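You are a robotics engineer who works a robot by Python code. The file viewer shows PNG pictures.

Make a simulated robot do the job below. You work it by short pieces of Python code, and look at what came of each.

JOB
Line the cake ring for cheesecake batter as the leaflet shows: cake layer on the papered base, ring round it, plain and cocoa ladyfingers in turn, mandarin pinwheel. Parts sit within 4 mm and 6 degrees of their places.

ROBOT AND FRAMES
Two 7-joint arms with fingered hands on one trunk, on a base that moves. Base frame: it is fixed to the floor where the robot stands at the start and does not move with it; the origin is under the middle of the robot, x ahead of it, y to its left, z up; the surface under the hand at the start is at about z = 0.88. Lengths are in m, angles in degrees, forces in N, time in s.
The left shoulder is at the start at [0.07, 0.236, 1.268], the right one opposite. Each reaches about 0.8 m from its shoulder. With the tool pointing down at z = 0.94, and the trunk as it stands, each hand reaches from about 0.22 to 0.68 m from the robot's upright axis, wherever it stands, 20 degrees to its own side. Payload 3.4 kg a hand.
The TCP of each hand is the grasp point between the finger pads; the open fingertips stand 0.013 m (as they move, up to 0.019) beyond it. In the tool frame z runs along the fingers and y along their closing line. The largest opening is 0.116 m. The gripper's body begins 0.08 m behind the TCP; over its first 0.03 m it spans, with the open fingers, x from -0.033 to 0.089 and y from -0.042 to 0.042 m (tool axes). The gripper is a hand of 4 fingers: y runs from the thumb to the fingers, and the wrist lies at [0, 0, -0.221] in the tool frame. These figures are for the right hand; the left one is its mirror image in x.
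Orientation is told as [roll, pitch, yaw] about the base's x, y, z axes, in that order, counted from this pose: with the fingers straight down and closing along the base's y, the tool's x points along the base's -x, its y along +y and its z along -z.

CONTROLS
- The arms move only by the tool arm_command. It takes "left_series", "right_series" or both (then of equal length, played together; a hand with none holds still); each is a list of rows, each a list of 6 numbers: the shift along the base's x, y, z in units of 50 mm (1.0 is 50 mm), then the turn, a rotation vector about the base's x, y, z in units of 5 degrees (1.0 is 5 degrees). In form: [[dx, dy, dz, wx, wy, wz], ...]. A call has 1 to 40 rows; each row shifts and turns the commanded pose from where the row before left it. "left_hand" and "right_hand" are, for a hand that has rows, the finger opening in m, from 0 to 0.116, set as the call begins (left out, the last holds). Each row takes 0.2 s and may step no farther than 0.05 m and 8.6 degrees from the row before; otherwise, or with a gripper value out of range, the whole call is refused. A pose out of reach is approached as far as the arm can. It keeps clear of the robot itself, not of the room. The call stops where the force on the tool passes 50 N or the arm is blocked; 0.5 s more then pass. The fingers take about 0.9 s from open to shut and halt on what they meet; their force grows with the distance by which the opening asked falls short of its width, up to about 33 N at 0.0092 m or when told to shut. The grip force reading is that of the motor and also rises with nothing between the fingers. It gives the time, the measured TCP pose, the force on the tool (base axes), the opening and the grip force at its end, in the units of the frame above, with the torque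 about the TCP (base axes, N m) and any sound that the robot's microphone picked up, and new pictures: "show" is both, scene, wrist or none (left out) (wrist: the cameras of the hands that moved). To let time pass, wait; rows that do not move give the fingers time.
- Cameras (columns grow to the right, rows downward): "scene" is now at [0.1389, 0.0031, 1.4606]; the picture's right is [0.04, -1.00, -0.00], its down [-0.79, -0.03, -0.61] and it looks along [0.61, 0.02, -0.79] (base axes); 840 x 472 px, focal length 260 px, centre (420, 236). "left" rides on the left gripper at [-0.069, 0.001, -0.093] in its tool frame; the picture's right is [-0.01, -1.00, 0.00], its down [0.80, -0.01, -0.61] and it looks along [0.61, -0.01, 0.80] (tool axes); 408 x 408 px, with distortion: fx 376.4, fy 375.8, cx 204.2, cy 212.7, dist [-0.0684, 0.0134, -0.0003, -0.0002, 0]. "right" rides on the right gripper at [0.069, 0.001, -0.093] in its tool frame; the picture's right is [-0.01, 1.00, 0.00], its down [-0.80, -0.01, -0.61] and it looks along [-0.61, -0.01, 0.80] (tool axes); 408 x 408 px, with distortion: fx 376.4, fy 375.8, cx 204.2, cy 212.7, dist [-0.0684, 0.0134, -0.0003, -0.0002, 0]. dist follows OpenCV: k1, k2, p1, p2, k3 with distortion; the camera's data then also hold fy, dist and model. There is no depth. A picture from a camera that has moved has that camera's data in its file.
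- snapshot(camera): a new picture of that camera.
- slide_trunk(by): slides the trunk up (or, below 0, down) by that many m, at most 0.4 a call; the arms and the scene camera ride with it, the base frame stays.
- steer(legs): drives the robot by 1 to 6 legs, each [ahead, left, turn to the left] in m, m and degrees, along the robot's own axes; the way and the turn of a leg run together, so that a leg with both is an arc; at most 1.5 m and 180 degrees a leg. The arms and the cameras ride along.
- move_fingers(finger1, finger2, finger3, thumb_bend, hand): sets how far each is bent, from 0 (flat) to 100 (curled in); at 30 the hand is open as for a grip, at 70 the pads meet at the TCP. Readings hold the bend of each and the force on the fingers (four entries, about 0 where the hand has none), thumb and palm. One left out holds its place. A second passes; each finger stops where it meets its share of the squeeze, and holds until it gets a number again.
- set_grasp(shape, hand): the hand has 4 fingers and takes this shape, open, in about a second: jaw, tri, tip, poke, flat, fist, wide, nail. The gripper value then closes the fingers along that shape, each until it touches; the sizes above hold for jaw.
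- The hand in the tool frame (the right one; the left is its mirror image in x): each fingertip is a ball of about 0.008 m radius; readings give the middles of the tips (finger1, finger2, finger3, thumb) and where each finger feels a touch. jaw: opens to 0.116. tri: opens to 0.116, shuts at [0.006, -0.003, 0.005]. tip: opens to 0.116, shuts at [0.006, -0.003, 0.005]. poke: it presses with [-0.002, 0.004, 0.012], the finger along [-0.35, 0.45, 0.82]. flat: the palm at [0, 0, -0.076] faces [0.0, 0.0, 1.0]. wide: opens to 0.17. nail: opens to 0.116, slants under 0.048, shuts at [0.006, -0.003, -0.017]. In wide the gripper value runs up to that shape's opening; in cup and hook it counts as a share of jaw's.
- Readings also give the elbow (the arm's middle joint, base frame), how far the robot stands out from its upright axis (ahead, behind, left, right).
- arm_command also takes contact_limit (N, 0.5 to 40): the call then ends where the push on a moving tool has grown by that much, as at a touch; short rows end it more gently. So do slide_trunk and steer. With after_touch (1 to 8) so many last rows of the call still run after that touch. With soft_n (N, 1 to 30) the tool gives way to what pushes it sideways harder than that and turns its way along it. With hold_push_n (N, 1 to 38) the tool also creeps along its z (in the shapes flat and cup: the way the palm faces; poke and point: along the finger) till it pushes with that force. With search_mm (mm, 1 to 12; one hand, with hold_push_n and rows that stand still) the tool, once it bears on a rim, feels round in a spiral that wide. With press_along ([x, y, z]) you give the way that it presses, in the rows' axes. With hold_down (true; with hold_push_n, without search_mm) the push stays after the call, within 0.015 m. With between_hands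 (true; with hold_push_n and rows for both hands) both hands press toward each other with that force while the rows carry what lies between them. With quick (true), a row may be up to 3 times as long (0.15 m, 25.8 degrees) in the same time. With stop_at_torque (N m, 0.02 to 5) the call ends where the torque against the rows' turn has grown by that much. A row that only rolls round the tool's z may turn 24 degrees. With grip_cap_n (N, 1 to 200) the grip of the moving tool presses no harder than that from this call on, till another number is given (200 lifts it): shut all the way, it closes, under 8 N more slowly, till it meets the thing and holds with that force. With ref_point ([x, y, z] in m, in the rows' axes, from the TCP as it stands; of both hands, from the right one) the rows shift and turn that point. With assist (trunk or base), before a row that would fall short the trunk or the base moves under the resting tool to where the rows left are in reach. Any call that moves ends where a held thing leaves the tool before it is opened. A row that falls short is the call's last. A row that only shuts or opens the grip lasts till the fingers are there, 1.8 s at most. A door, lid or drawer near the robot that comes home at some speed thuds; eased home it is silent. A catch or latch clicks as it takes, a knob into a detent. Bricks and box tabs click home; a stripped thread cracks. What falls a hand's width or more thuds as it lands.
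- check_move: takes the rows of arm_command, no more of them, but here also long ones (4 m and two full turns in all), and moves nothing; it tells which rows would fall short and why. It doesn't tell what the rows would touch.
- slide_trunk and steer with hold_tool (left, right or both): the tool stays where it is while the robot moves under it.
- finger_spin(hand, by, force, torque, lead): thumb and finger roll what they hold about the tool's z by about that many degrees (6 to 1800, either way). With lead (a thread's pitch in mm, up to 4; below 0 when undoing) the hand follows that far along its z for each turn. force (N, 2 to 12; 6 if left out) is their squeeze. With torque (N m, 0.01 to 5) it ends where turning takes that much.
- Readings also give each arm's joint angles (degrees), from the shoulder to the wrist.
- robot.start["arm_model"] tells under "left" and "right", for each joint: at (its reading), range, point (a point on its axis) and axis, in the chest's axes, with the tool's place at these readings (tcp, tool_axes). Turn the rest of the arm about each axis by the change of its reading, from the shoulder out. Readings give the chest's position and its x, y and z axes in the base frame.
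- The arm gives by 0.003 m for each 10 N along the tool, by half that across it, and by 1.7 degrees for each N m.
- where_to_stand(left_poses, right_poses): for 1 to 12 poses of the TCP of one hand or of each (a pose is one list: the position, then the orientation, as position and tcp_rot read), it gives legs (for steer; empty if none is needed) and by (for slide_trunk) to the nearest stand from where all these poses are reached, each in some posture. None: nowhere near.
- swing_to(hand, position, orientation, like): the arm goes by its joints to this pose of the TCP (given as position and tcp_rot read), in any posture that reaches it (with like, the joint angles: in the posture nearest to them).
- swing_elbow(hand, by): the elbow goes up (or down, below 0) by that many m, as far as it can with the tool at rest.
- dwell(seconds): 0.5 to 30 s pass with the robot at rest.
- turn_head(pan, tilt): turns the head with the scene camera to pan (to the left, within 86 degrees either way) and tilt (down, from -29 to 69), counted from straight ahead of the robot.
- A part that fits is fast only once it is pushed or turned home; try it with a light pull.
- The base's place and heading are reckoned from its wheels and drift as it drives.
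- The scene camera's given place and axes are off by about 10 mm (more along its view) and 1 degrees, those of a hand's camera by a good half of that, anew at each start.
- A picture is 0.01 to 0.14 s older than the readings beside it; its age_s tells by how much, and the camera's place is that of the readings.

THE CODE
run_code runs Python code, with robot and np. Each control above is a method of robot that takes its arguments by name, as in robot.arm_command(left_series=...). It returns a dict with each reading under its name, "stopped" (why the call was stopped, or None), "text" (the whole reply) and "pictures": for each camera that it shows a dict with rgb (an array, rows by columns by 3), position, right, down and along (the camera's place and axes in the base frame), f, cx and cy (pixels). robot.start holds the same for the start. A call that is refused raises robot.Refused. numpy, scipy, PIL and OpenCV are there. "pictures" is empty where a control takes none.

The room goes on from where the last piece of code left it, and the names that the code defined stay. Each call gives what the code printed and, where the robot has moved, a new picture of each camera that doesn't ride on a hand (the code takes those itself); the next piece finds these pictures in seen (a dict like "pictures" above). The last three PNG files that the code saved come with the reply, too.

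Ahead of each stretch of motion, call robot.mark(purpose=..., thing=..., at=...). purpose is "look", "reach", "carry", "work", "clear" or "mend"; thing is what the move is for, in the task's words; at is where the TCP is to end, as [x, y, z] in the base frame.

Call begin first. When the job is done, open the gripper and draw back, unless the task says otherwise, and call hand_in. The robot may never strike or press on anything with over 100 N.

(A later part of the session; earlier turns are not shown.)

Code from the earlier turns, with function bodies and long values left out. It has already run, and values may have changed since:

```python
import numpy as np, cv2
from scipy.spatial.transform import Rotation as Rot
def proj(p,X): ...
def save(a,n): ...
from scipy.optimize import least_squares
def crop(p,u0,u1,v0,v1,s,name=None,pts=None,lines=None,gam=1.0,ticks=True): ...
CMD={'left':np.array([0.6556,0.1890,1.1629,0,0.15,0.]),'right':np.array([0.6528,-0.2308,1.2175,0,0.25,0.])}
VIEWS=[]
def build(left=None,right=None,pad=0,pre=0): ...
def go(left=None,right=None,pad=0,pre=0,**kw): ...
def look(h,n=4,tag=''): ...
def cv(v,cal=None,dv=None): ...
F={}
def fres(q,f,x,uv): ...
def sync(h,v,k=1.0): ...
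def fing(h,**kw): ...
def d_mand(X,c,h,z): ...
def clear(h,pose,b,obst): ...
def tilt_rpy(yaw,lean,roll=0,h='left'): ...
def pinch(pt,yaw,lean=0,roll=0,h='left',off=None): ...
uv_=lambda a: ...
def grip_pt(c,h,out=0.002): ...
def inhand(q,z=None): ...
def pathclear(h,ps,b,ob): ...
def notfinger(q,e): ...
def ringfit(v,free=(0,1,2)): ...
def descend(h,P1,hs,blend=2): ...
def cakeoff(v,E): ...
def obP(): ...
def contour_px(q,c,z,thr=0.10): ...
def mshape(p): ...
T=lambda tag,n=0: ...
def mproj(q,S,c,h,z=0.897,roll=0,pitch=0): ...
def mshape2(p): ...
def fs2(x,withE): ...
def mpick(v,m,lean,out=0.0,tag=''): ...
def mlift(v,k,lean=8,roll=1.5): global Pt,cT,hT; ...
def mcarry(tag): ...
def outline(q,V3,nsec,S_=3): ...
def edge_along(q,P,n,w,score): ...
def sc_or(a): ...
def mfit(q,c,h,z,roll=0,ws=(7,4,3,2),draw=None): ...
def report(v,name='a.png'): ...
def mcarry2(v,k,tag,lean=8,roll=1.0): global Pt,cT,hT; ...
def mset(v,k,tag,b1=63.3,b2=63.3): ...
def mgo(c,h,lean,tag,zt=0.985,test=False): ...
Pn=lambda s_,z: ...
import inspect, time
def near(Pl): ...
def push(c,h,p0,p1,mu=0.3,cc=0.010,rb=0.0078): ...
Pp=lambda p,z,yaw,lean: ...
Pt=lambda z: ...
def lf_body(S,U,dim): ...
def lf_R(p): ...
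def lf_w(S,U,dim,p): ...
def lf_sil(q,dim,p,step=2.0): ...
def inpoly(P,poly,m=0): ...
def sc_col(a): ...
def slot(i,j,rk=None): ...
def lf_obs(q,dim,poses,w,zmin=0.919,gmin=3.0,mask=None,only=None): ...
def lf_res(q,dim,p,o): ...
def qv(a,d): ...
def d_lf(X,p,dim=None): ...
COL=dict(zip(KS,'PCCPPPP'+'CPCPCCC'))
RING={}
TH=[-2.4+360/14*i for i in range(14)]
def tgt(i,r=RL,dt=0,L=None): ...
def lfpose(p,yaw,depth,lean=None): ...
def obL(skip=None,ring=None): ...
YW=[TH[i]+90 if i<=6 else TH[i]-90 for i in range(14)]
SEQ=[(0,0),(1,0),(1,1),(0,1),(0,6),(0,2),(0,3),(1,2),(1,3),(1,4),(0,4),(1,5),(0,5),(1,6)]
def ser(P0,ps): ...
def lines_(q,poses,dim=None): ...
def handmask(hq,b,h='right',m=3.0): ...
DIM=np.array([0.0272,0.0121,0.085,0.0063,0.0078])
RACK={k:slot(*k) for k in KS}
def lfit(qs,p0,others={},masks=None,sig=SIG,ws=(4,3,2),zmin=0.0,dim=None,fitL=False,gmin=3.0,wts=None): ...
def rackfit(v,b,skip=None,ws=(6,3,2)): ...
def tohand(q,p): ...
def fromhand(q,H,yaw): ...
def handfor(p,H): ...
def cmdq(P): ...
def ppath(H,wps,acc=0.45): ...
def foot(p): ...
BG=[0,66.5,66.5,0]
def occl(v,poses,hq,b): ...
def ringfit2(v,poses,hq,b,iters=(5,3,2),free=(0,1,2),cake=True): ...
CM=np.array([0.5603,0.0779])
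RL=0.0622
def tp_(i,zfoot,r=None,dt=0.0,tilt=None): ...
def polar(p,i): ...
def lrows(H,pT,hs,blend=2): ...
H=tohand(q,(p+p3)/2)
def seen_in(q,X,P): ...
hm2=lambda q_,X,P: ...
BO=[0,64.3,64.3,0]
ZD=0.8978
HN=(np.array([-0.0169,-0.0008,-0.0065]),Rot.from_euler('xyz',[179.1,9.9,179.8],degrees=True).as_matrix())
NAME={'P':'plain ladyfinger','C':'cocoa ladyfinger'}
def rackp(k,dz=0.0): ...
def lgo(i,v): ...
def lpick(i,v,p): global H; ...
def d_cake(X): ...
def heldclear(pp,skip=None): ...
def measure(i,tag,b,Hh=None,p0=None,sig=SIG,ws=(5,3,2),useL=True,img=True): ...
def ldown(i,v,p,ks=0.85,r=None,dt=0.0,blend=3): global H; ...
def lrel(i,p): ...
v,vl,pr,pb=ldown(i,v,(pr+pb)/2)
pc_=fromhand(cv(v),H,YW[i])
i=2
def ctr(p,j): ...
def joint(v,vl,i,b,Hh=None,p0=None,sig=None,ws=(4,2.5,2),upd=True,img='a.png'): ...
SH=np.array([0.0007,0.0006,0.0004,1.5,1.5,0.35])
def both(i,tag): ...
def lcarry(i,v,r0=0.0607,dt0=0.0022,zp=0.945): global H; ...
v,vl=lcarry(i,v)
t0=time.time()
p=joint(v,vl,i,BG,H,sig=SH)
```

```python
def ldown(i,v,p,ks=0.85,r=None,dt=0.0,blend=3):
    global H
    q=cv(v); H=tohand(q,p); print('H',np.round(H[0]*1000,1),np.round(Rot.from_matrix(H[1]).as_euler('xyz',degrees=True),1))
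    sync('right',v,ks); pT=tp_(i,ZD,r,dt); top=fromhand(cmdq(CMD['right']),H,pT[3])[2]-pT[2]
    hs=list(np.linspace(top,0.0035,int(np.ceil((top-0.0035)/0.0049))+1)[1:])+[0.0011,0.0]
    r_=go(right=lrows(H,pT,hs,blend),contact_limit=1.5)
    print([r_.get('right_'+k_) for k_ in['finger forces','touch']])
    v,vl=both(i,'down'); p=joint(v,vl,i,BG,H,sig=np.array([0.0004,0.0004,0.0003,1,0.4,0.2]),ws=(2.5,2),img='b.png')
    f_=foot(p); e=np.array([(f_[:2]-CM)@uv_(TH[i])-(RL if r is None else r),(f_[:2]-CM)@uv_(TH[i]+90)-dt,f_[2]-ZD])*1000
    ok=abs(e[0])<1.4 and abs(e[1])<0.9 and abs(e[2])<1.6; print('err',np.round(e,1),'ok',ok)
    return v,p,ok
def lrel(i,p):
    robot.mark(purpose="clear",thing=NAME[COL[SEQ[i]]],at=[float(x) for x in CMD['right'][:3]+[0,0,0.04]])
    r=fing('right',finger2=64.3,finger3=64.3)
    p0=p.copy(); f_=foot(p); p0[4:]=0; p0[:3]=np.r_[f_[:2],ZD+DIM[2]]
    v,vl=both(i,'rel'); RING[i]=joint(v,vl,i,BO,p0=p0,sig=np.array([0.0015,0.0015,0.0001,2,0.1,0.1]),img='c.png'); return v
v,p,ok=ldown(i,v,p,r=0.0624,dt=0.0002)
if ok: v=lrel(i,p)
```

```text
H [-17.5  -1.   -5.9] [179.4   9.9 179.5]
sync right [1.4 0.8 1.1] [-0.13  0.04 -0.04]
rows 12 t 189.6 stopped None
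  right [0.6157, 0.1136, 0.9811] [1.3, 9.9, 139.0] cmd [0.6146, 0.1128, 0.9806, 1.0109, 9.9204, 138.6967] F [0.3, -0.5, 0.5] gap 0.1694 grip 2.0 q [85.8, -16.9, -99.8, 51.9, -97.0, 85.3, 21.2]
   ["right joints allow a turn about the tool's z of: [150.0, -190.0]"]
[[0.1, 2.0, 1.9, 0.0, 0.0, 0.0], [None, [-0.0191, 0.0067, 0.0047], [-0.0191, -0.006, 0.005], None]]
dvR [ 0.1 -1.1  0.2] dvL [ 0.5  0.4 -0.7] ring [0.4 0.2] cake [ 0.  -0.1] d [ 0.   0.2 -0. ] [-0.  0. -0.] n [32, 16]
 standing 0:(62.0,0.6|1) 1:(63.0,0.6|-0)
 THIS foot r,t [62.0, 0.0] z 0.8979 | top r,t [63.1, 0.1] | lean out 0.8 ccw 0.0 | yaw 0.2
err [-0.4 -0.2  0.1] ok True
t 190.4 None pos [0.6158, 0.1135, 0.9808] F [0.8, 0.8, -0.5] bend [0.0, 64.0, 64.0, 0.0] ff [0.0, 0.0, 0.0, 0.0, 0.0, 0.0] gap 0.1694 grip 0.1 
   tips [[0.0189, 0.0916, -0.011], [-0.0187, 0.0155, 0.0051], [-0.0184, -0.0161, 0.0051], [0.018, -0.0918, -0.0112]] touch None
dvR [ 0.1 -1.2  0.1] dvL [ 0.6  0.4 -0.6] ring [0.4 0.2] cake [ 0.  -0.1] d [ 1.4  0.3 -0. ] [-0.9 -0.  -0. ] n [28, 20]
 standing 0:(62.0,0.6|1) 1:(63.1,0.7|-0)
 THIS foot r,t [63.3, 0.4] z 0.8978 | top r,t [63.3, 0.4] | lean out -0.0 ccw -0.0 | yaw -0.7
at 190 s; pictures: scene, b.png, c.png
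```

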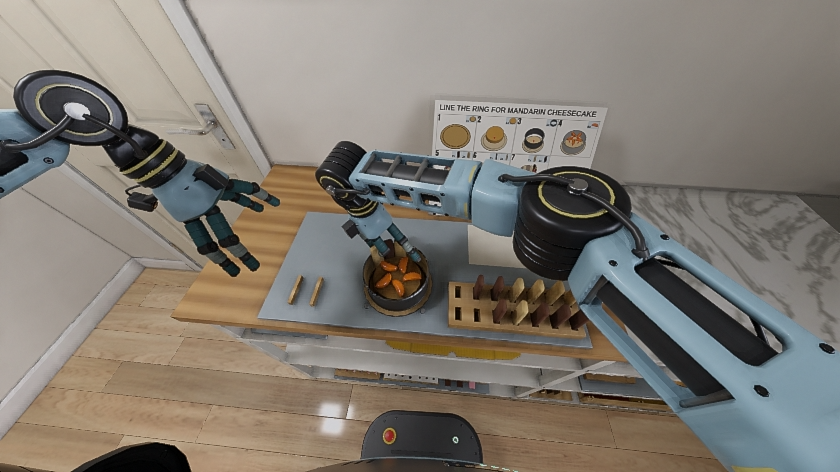

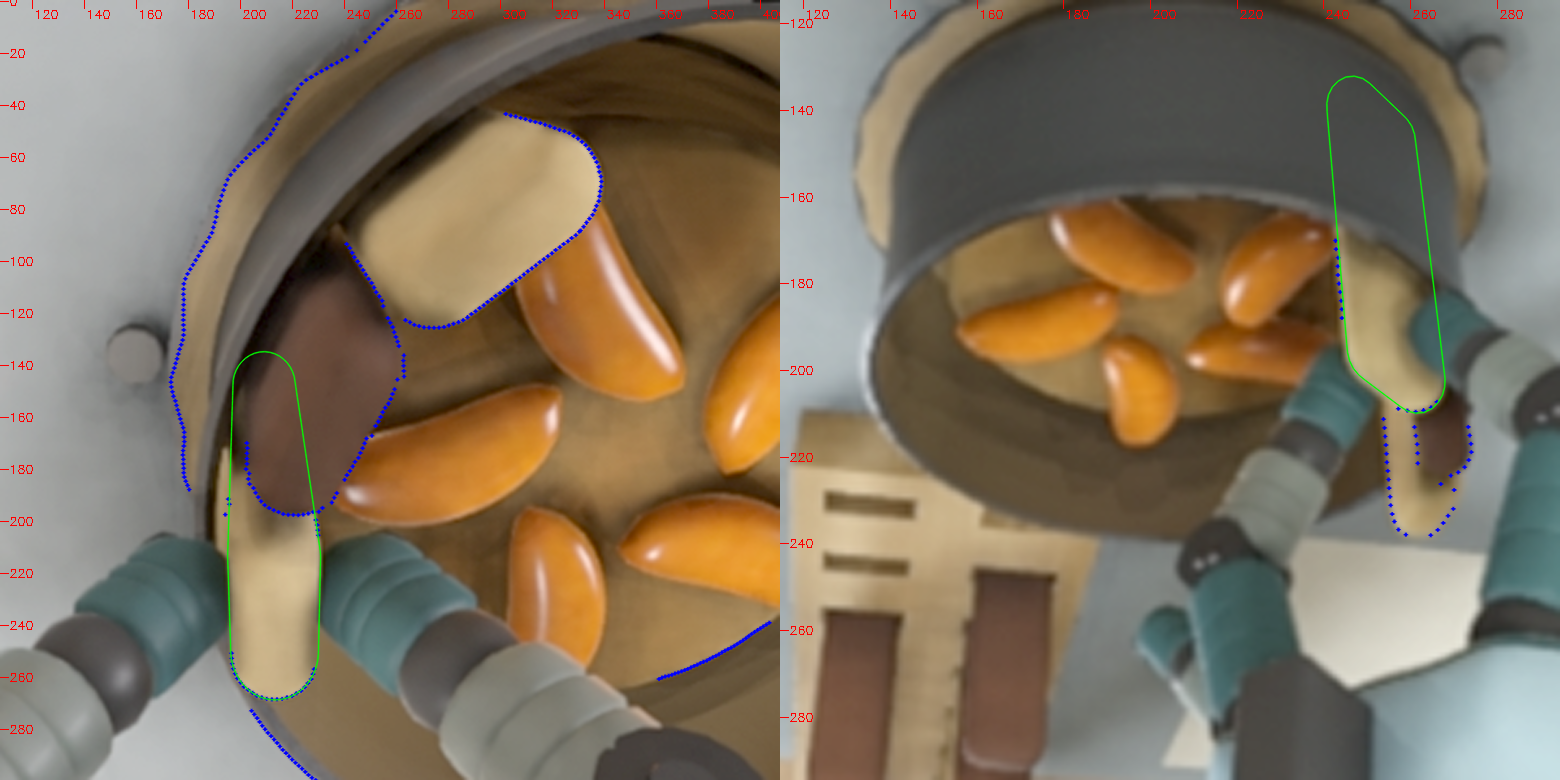

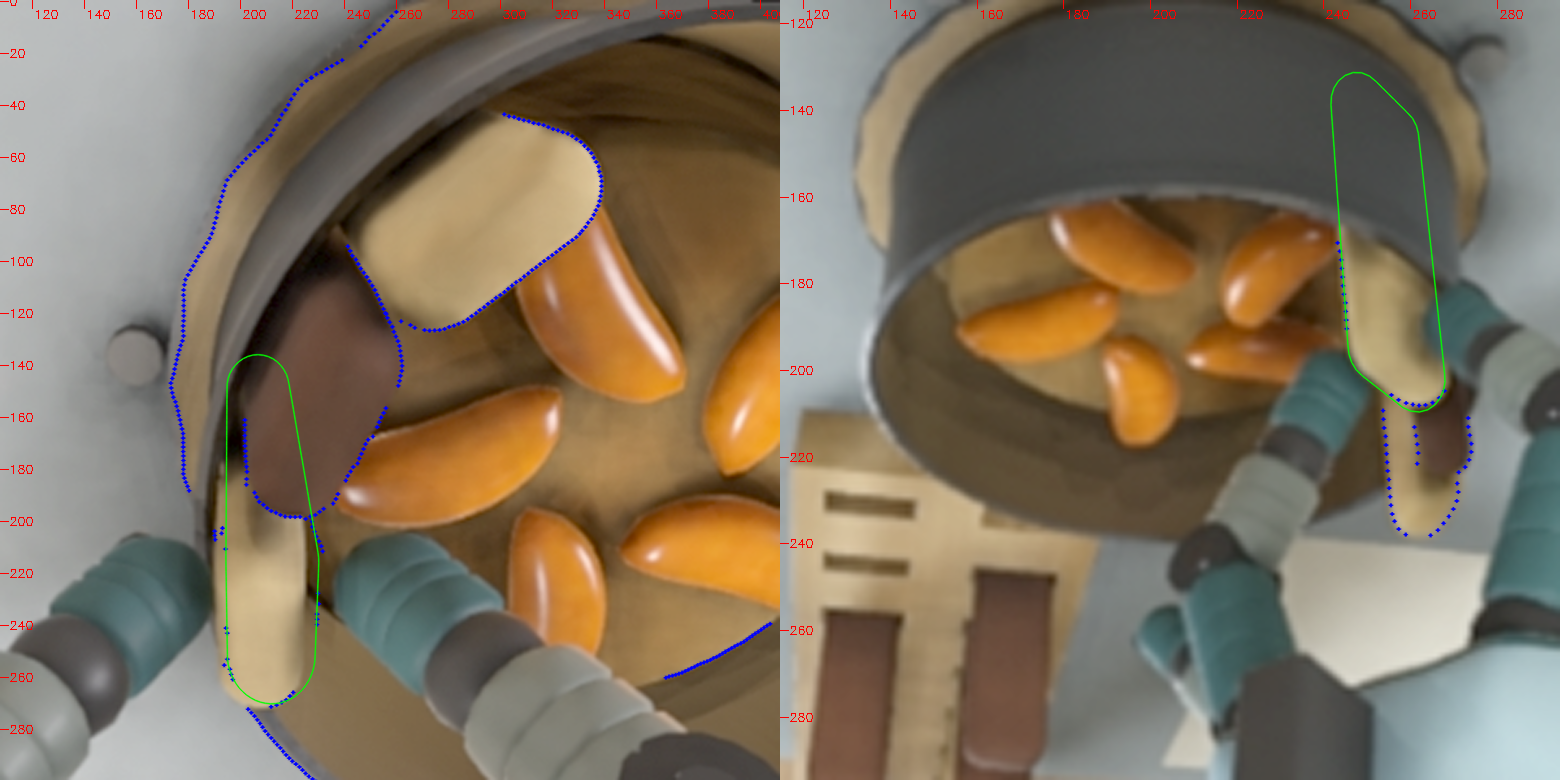

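```python
v2,vl2=both(i,'rel2')
vd=[w for w in VIEWS if w['tag']=='L2_down' and w['hand']=='right'][0]
save(np.hstack([crop(w,170,260,140,290,5,gam=0.7) for w in (vd,v,v2)]),'a.png')
p0=p.copy(); p0[:2]+=0.0015*uv_(TH[i]); p0[4:]+=1.0*uv_(TH[i]+90)
p5=joint(v2,vl2,i,BO,p0=p0,sig=np.array([0.0015,0.0015,0.0001,2,1.0,0.3]),img='c.png',ws=(3,2))
```

```text
dvR [ 0.1 -1.2  0.1] dvL [ 0.6  0.5 -0.6] ring [0.4 0.1] cake [ 0.  -0.1] d [ 0.5  1.  -0. ] [ 0.2  0.1 -0. ] n [58, 18]
 standing 0:(62.0,0.6|1) 1:(63.0,0.6|-0)
 THIS foot r,t [62.4, 1.0] z 0.8979 | top r,t [65.2, 1.0] | lean out 1.8 ccw 0.0 | yaw 0.4
at 190 s; pictures: a.png, c.png
```

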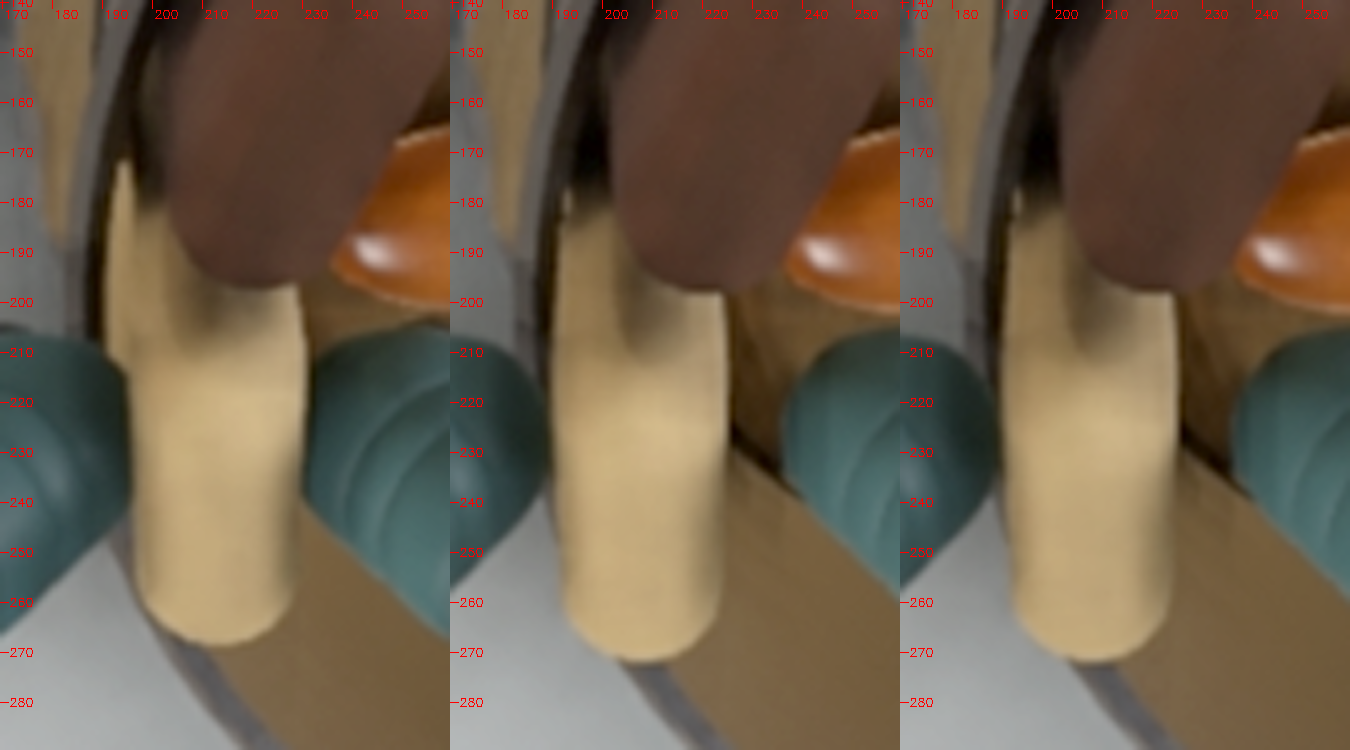

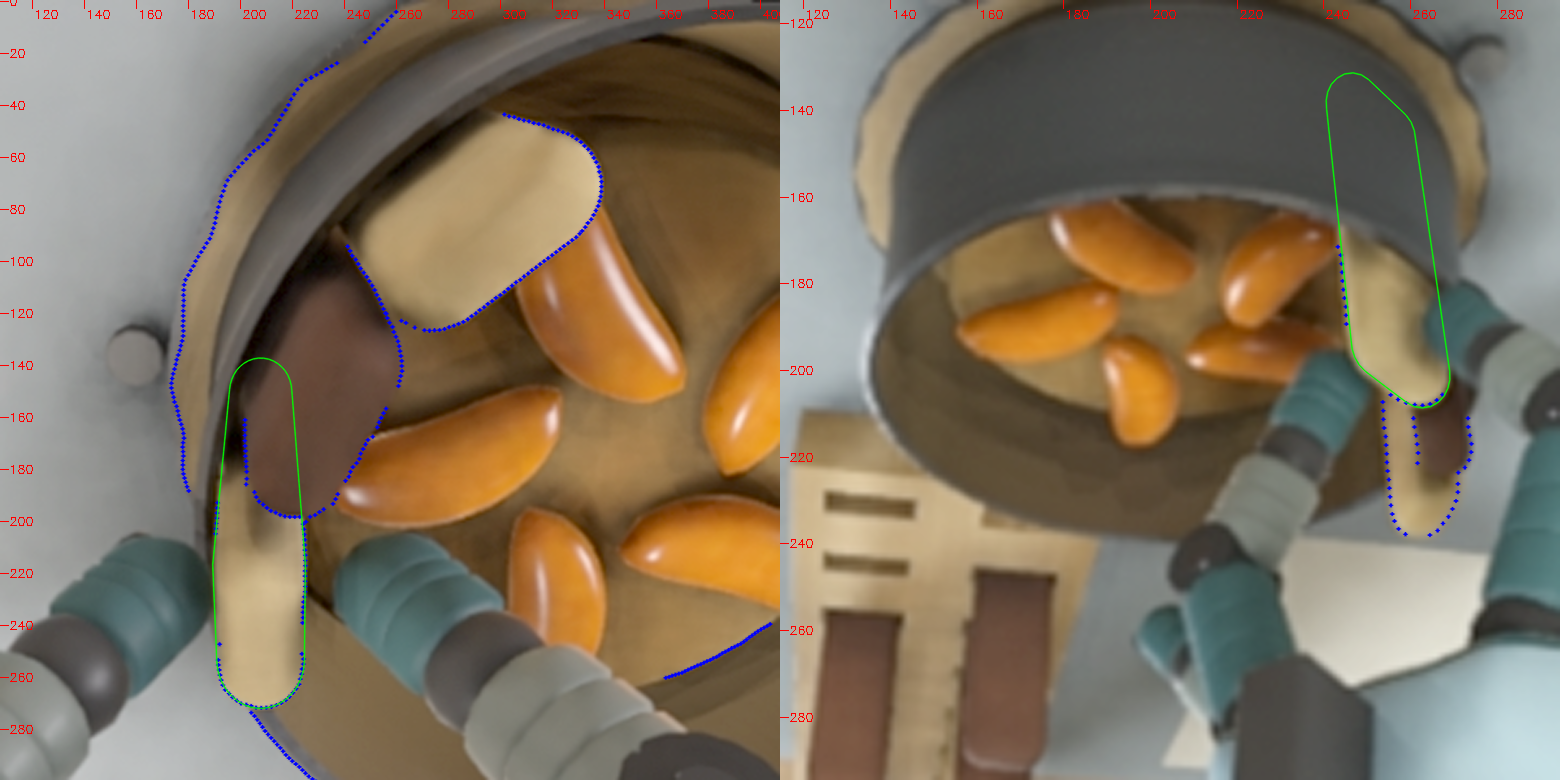

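```python
RING[2]=p5.copy(); v=v2
def lrel(i,p):
    robot.mark(purpose="clear",thing=NAME[COL[SEQ[i]]],at=[float(x) for x in CMD['right'][:3]+[0,0,0.04]])
    r=fing('right',finger2=64.2,finger3=64.2)
    v,vl=both(i,'rel'); f_=foot(p); q=cv(v,dv=[w for w in VIEWS if w['tag']=='L%d_down'%i and w['hand']=='right'][-1]['dv'])
    hm=handmask(q,BO); oth={j:p_ for j,p_ in RING.items() if j!=i}; best=None
    for a in np.arange(-2.5,2.6,0.25):
        p0=p.copy(); p0[4:]=a*uv_(TH[i]+90); p0[:3]=np.r_[f_[:2],ZD]+lf_R(p0)[:,2]*DIM[2]
        s=lf_sil(q,DIM,p0); ok=(s['X'][:,2]>0.968)&hm(q,s['X'],s['P'])&(s['P'][:,1]>212); d,g,o=edge_along(q,s['P'][ok],s['n'][ok],0.75,sc_col)
        sc=np.minimum(g,25).mean()
        if best is None or sc>best[0]: best=(sc,a,p0)
    print('lean search',best[:2])
    RING[i]=joint(v,vl,i,BO,p0=best[2],sig=np.array([0.001,0.0012,0.0001,1.5,0.3,0.1]),img='c.png',ws=(4,2.5,2)); return v
def lgo(i,v):
    k=SEQ[i]; sync('right',v,0.8); p0=fromhand(cmdq(CMD['right']),HN,CMD['right'][5])
    up=lambda p_,dz:p_+[0,0,dz,0,0,0]; r_=uv_(TH[i-1]); sh=np.clip((RING[i-1][:2]-p0[:2])@r_,-0.002,0.002); p0[:2]+=0.8*sh*r_; print('centring',round(sh*1000,1))
    pk=rackp(k,0.030); pb=up(p0,0.044); pb[3]+=0.05*(pk[3]-pb[3])
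    W=[(up(p0,0.004),0.005,0),(up(p0,0.018),0.011,0),(pb,0.025,0.014),(up(pk,0.016),0.044,0.014),(pk,0.014)]
    ps,pp=ppath(HN,W); pc=pathclear('right',ps[3:],BO,obL()); print(pc); assert pc[0]>2.5
    _,a=build(right=ps); t=robot.check_move(**a)['text']; assert t.startswith('every'),t
    robot.mark(purpose="reach",thing=NAME[COL[k]],at=[float(x) for x in handfor(rackp(k),HN)[:3]])
    r=go(right=ps,pad=1)
    v=look('right',tag='L%d_pre'%i); rackfit(v,BO); q=cv(v); hm=handmask(q,BO)
    p,inf=lfit([q],RACK[k],others={a_:b_ for a_,b_ in RACK.items() if a_!=k},masks=[hm],zmin=0.922,sig=np.array([0.001,0.001,0.0002,1,1,0.5]))
    print('piece off',np.round((p-RACK[k])[:3]*1000,1),np.round((p-RACK[k])[3:],1),inf['n'],inf['med'])
    vl=look('left',tag='L%d_pre'%i); ql=cv(vl,dv=np.array([0.0005,0.0004,-0.0006,0,0,0]))
    save(np.hstack([crop(q,60,360,60,360,2.4,lines=lines_(q,[p]),pts=inf['O'][0]['E'],gam=0.7),crop(ql,115,295,115,295,4,lines=[l_ for l_ in lines_(ql,[RING[i-1]])],gam=0.7)]),'a.png')
    return v,p
i=3; v,p=lgo(i,v)
assert np.abs(p-RACK[SEQ[i]])[:2].max()<0.0012
v=lpick(i,v,p)
```

```text
sync right [ 0.4 -0.4 -0.2] [0.22 0.04 0.28]
centring 2.0
(14.2, 'f3', '(0, 1)', 6)
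rows 11 t 193.0 stopped None
  right [0.5507, -0.1021, 1.0064] [0.7, 10.1, 177.7] cmd [0.5506, -0.1036, 1.007, 0.8787, 9.9019, 177.8622] F [-0.3, -0.4, 0.5] gap 0.1694 grip 0.2 q [93.0, 39.4, -101.7, 119.5, -103.1, 79.8, -5.8]
   ["right joints allow a turn about the tool's z of: [180.0, -160.0]"]
rack dv [ 0.97 -0.7  -0.08] {(0, 1): (93, 0.58), (0, 2): (71, 0.25), (0, 3): (56, 0.36), (1, 2): (25, 0.39), (1, 3): (39, 0.14)}
piece off [-0. -0. -0.] [-0.2  0.6 -0.2] [95] 0.47
sync right [-0.   1.2 -0.6] [-0.2   0.16 -0.19]
rows 4 t 194.2 stopped None
  right [0.5506, -0.1031, 0.9772] [0.7, 10.0, 177.6] cmd [0.5506, -0.1036, 0.977, 0.8787, 9.9019, 177.8622] F [0.1, 0.5, 0.0] gap 0.1694 grip 0.1 q [90.0, 38.8, -104.0, 118.2, -107.1, 77.3, -5.3]
   ["right joints allow a turn about the tool's z of: [180.0, -170.0]"]
t 195.0 None pos [0.5507, -0.1033, 0.9771] F [-0.4, 0.2, 0.2] bend [0.0, 67.0, 67.0, 0.0] ff [0.0, 1.7, 1.8, 0.0, 0.0, 0.2] gap 0.1694 grip 1.9 
   tips [[0.0189, 0.0916, -0.011], [-0.0193, 0.0127, 0.0039], [-0.0188, -0.0135, 0.004], [0.018, -0.0918, -0.0112]] touch [None, [-0.0189, 0.0063, 0.0045], [-0.0188, -0.0056, 0.0038], None]
rack dv [ 1.   -0.57  0.77] {(0, 2): (64, 0.18), (0, 3): (33, 0.31), (1, 2): (45, 0.1), (1, 3): (25, 0.12)}
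moved [ 0.3 -0.2  0. ] [-0.3  0.7 -0.1] [76] 0.25 H [-17.   -0.7  -5.8] [178.7   9.9 179.9]
at 195 s; pictures: scene, a.png, b.png
```

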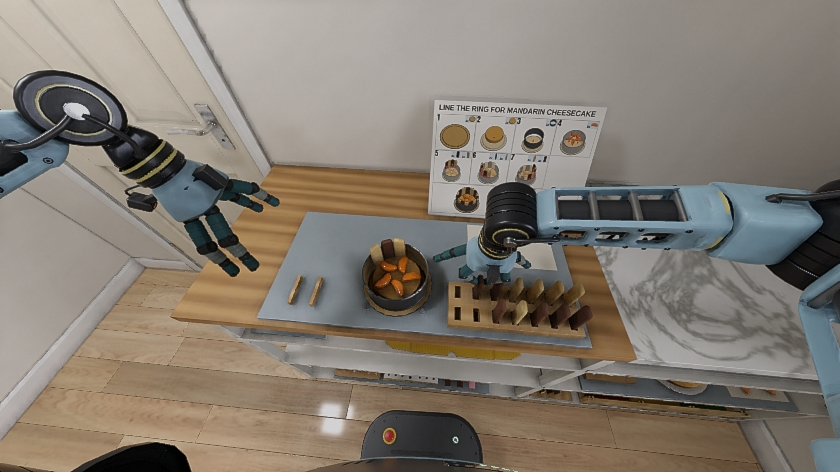

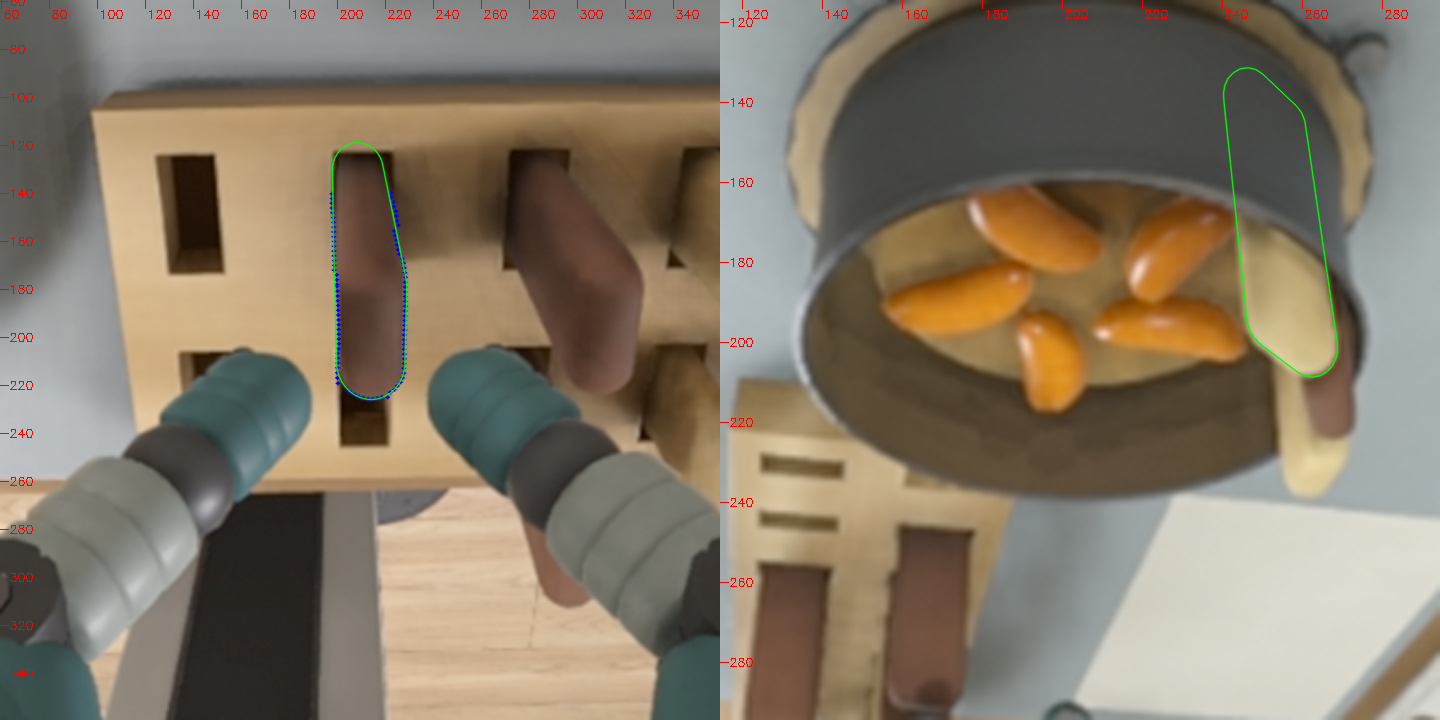

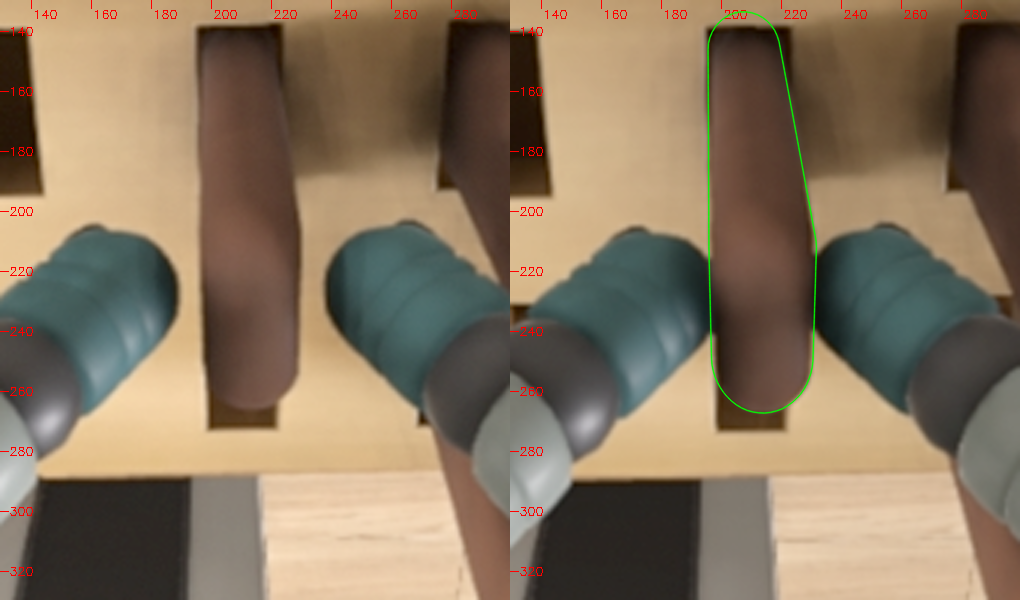

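```python
v,vl=lcarry(i,v,r0=0.0605,dt0=0.003)
p=joint(v,vl,i,BG,H,sig=SH)
```

```text
sync right [ 0.4 -0.1  0.7] [-0.25  0.1  -0.24]
13 [(1.7, 'ring', 12.0), (3.4, '2', 12.0), (17.5, 'm2', 12.0), (21.0, 'cake', 12.0)] (34.9, 'f3', '2', 10)
rows 14 t 198.3 stopped None
  right [0.5867, 0.1325, 1.028] [1.5, 9.7, 165.1] cmd [0.5904, 0.1322, 1.0277, 1.3863, 9.9019, 164.7842] F [-0.3, 0.5, 0.9] gap 0.1694 grip 2.3 q [93.9, -13.8, -98.8, 64.8, -92.2, 84.8, 3.9]
   ["right joints allow a turn about the tool's z of: [170.0, -170.0]"]
[[0.0, 2.3, 2.2, 0.0, 0.0, 0.0], [None, [-0.0189, 0.0063, 0.004], [-0.0181, -0.0051, 0.004], None]]
dvR [ 0.9 -1.4  0.2] dvL [ 0.4  0.3 -0.9] ring [ 0.3 -0. ] cake [ 0.3 -0.2] d [-0.2  0.   0.1] [-0.2  0.   0.1] n [89, 53]
 standing 0:(62.0,0.5|0) 1:(62.9,0.7|0) 2:(65.1,1.5|0)
 THIS foot r,t [58.6, 5.4] z 0.9457 | top r,t [59.5, 5.4] | lean out 0.6 ccw 0.0 | yaw -0.0
at 198 s; pictures: scene, a.png
```

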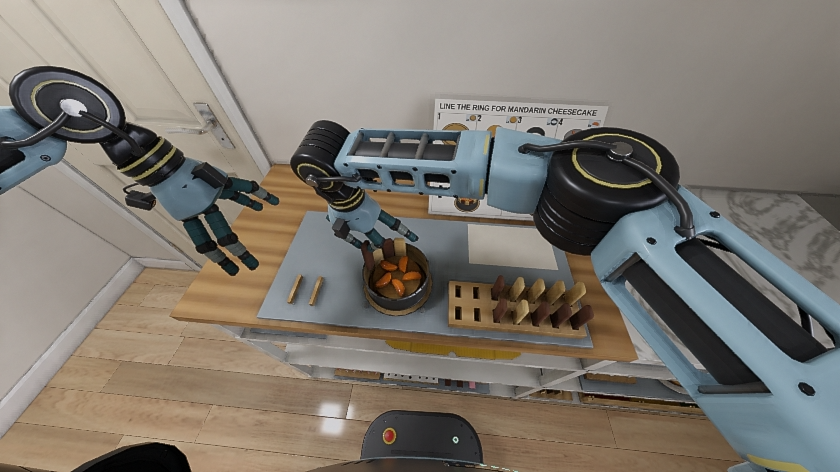

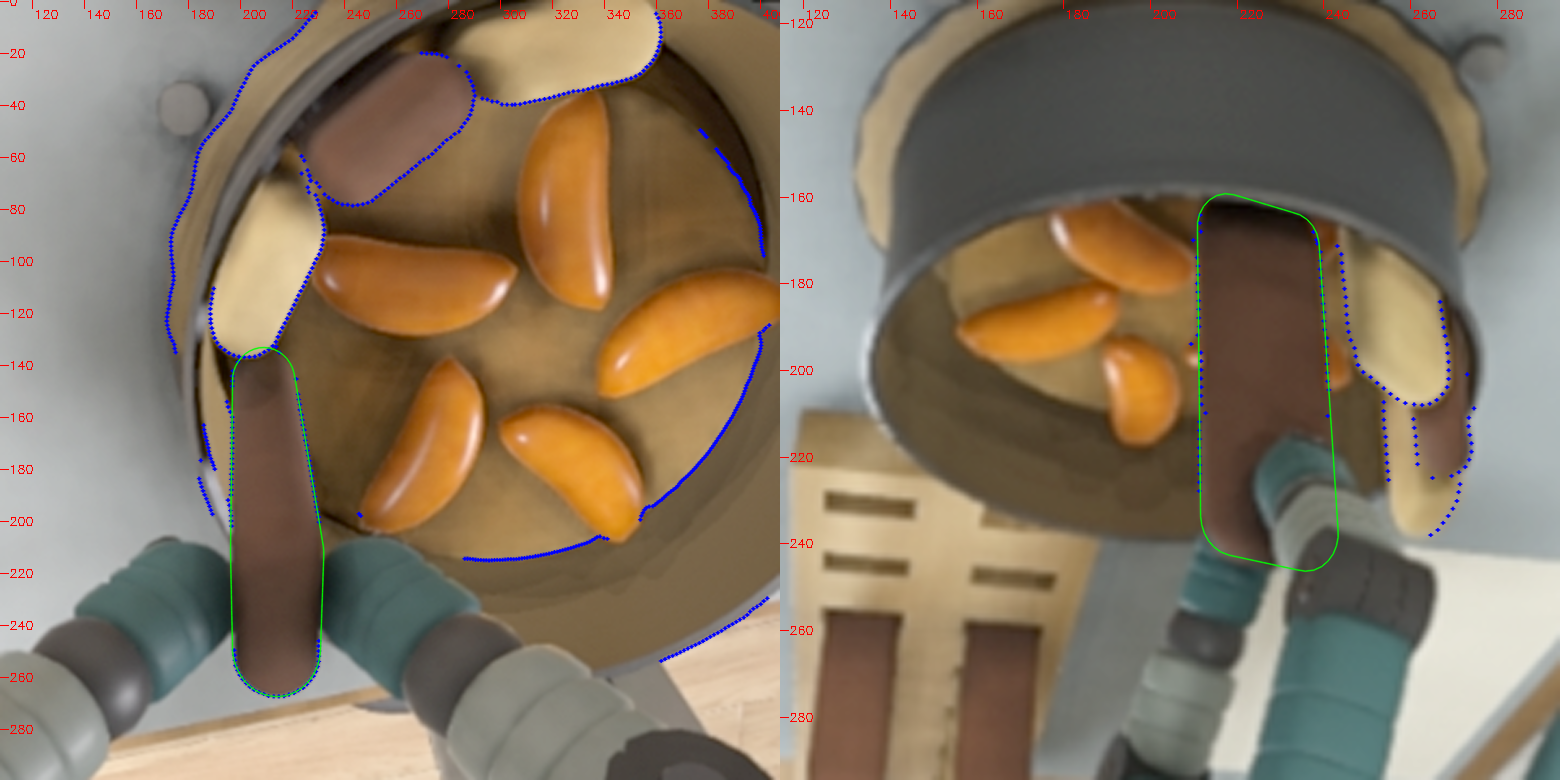

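```python
v,p,ok=ldown(i,v,p,r=0.0625,dt=0.0004)
if ok: v=lrel(i,p)
```

```text
H [-17.1  -0.6  -6. ] [ 179.2    9.8 -179.9]
sync right [-2.7 -0.8  0.5] [ 0.06 -0.13  0.24]
rows 12 t 201.3 stopped None
  right [0.5947, 0.1349, 0.9804] [1.5, 9.7, 165.1] cmd [0.5936, 0.1337, 0.9803, 1.3418, 9.7591, 165.0252] F [-0.6, -0.1, -0.9] gap 0.1694 grip 2.2 q [88.8, -16.0, -102.7, 59.9, -94.7, 80.4, 2.4]
   ["right joints allow a turn about the tool's z of: [170.0, -170.0]"]
[[0.1, 2.4, 2.4, 0.0, 0.0, 0.1], [None, [-0.0195, 0.0058, 0.0042], [-0.0191, -0.0062, 0.0036], None]]
dvR [ 1.  -1.3 -0.3] dvL [ 0.3  0.4 -0.7] ring [0.1 0.4] cake [-0.1 -0.1] d [0.1 0.  0.1] [-0.4  0.   0. ] n [35, 10]
 standing 0:(62.1,0.5|0) 1:(62.7,0.6|1) 2:(65.3,0.8|0)
 THIS foot r,t [62.7, -0.6] z 0.8983 | top r,t [63.7, -0.7] | lean out 0.6 ccw -0.1 | yaw -0.4
err [ 0.2 -1.   0.5] ok False
at 201 s; pictures: scene, b.png
```

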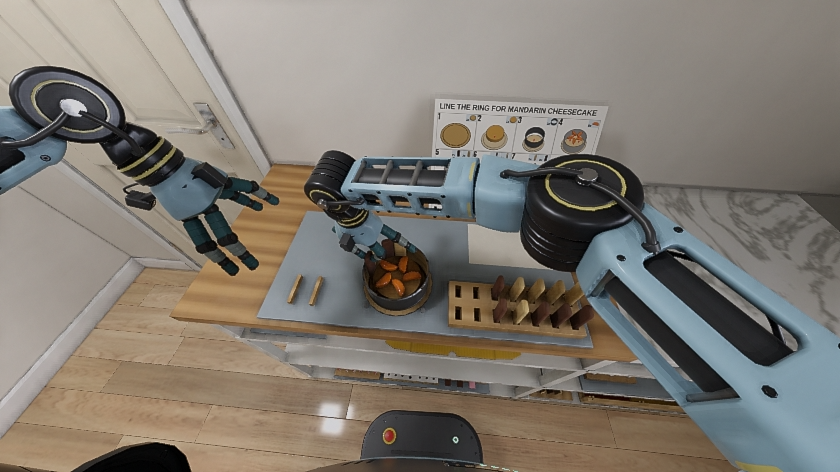

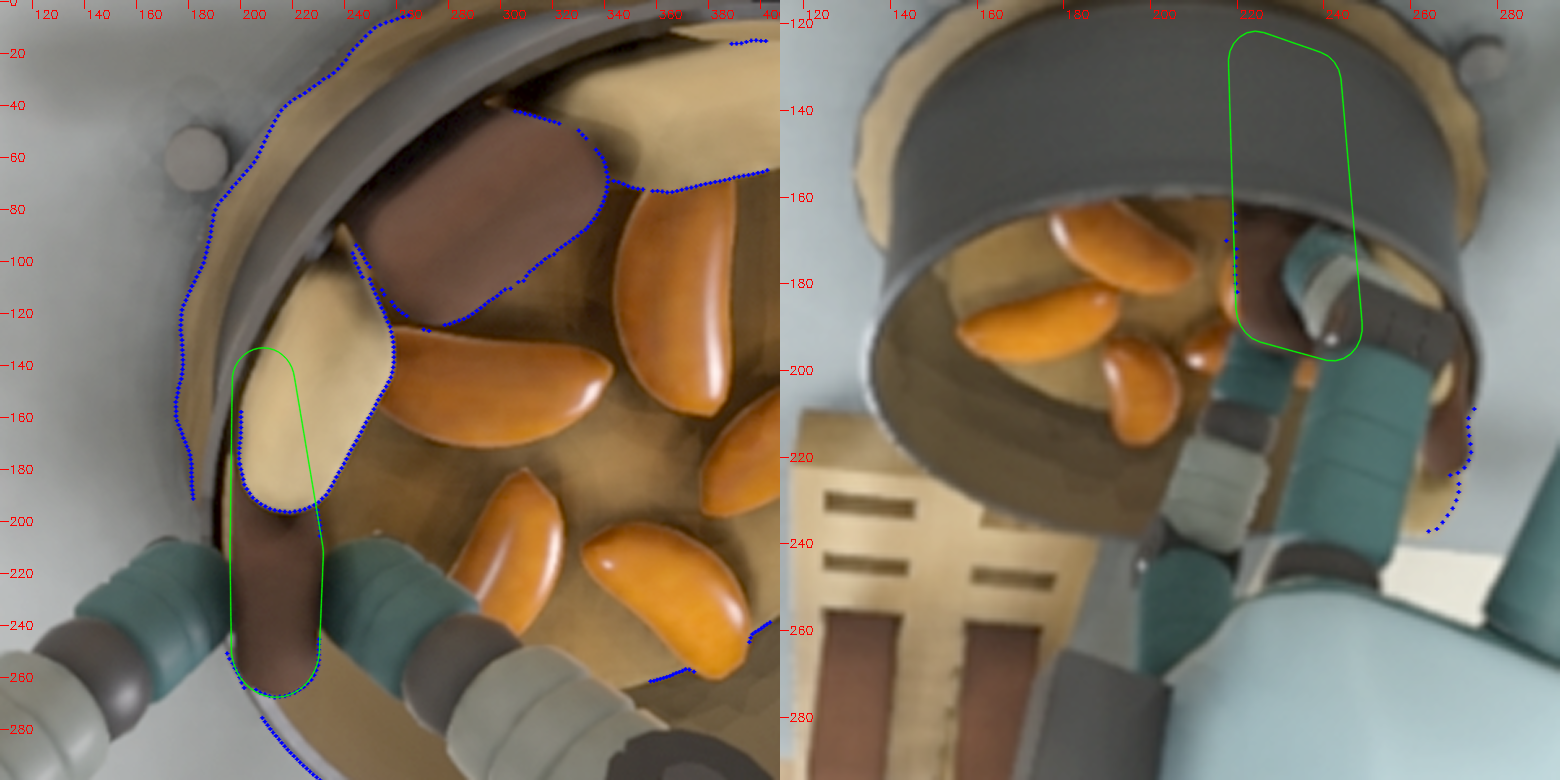

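```python
v=lrel(i,p)
assert abs((RING[i][:2]-CM)@uv_(TH[i])-0.0635)<0.003
```

```text
t 202.1 None pos [0.5945, 0.1352, 0.9802] F [0.6, 0.1, -0.7] bend [0.0, 64.0, 64.0, 0.0] ff [0.1, 0.1, 0.0, 0.1, 0.2, 0.0] gap 0.1694 grip 0.0 
   tips [[0.0189, 0.0916, -0.011], [-0.0188, 0.0171, 0.0044], [-0.0192, -0.017, 0.0041], [0.018, -0.0918, -0.0112]] touch None
lean search (np.float32(18.62736), np.float64(0.75))
dvR [ 1.1 -1.4 -0.4] dvL [ 0.5  0.5 -0.6] ring [0.2 0.3] cake [-0.1 -0.1] d [ 0.2 -0.2  0. ] [ 1.4 -0.1  0. ] n [65, 10]
 standing 0:(62.2,0.6|0) 1:(62.8,0.5|1) 2:(65.3,0.8|0)
 THIS foot r,t [63.1, -0.8] z 0.8978 | top r,t [64.0, -0.8] | lean out 0.6 ccw 0.0 | yaw 1.0
at 202 s; pictures: scene, c.png
```

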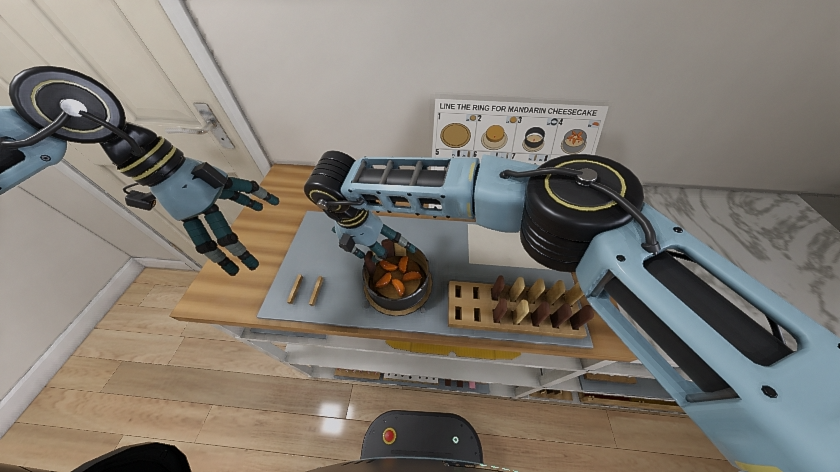

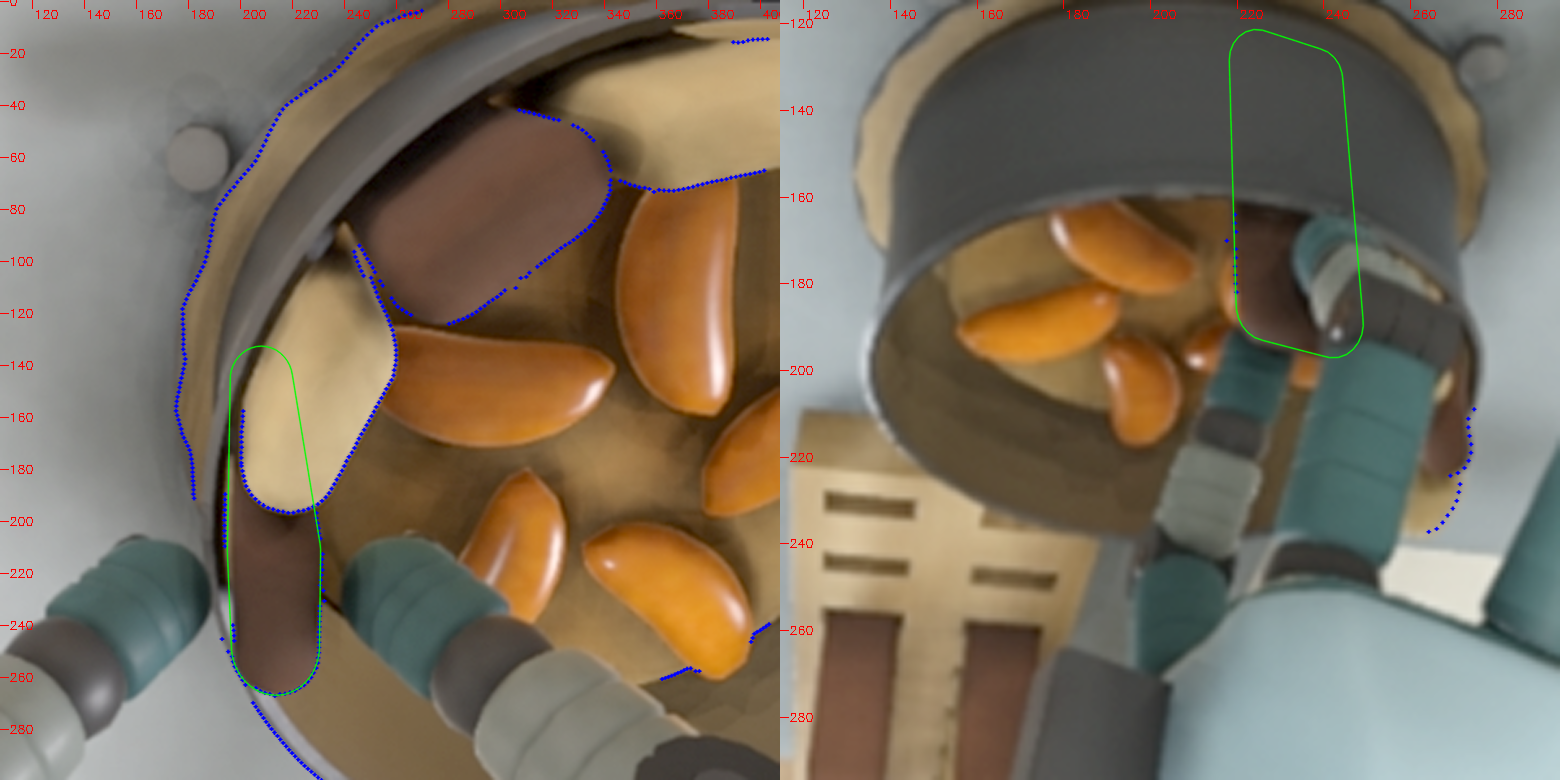

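```python
i=4; v,p=lgo(i,v)
assert np.abs(p-RACK[SEQ[i]])[:2].max()<0.0012
v=lpick(i,v,p)
```

```text
sync right [1.1 0.2 0. ] [ 0.14 -0.06  0.02]
centring 0.2
(14.2, 'f3', '(0, 6)', 11)
rows 16 t 205.7 stopped None
  right [0.5441, -0.3051, 1.0061] [0.7, 9.5, 178.0] cmd [0.5433, -0.3037, 1.007, 0.8787, 9.9019, 177.8622] F [0.2, 0.0, -0.5] gap 0.1694 grip 0.1 q [99.4, 79.3, -108.0, 125.9, -101.7, 76.1, -39.8]
   ["right joints allow a turn about the tool's z of: [210.0, -130.0]"]
rack dv [ 2.56 -0.95  0.99] {(0, 4): (74, 0.33), (0, 5): (78, 0.35), (0, 6): (74, 0.21), (1, 3): (8, 0.85), (1, 4): (35, 0.29), (1, 6): (90, 0.48)}
piece off [0. 0. 0.] [ 0.1 -0.1 -0.1] [79] 0.2
sync right [ 2.  -2.6  0.4] [-0.2  -0.37  0.04]
rows 4 t 206.9 stopped None
  right [0.5419, -0.3019, 0.9772] [1.2, 9.9, 178.0] cmd [0.5433, -0.3037, 0.977, 0.8787, 9.9019, 177.8622] F [0.8, 1.0, 0.1] gap 0.1694 grip 0.1 q [95.8, 77.6, -111.3, 125.7, -107.3, 71.4, -36.6]
   ["right joints allow a turn about the tool's z of: [210.0, -130.0]"]
t 208.0 None pos [0.5418, -0.302, 0.9771] F [0.0, 0.0, 0.0] bend [0.0, 67.0, 67.0, 0.0] ff [0.1, 2.0, 2.1, 0.0, 0.0, 0.0] gap 0.1694 grip 1.8 
   tips [[0.0189, 0.0916, -0.011], [-0.0193, 0.0127, 0.0034], [-0.0192, -0.0119, 0.0039], [0.018, -0.0918, -0.0112]] touch [None, [-0.0193, 0.0055, 0.0046], [-0.0194, -0.0056, 0.0043], None]
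rack dv [ 2.09 -0.63 -0.25] {(0, 4): (55, 0.41), (0, 5): (67, 0.39), (1, 4): (20, 0.26), (1, 5): (29, 0.12), (1, 6): (102, 0.38)}
moved [-0.1  1.5  0. ] [-0.  -0.9 -0.1] [76] 0.19 H [-15.9  -0.7  -6.4] [179.7   9.9 179.9]
at 208 s; pictures: scene, a.png, b.png
```

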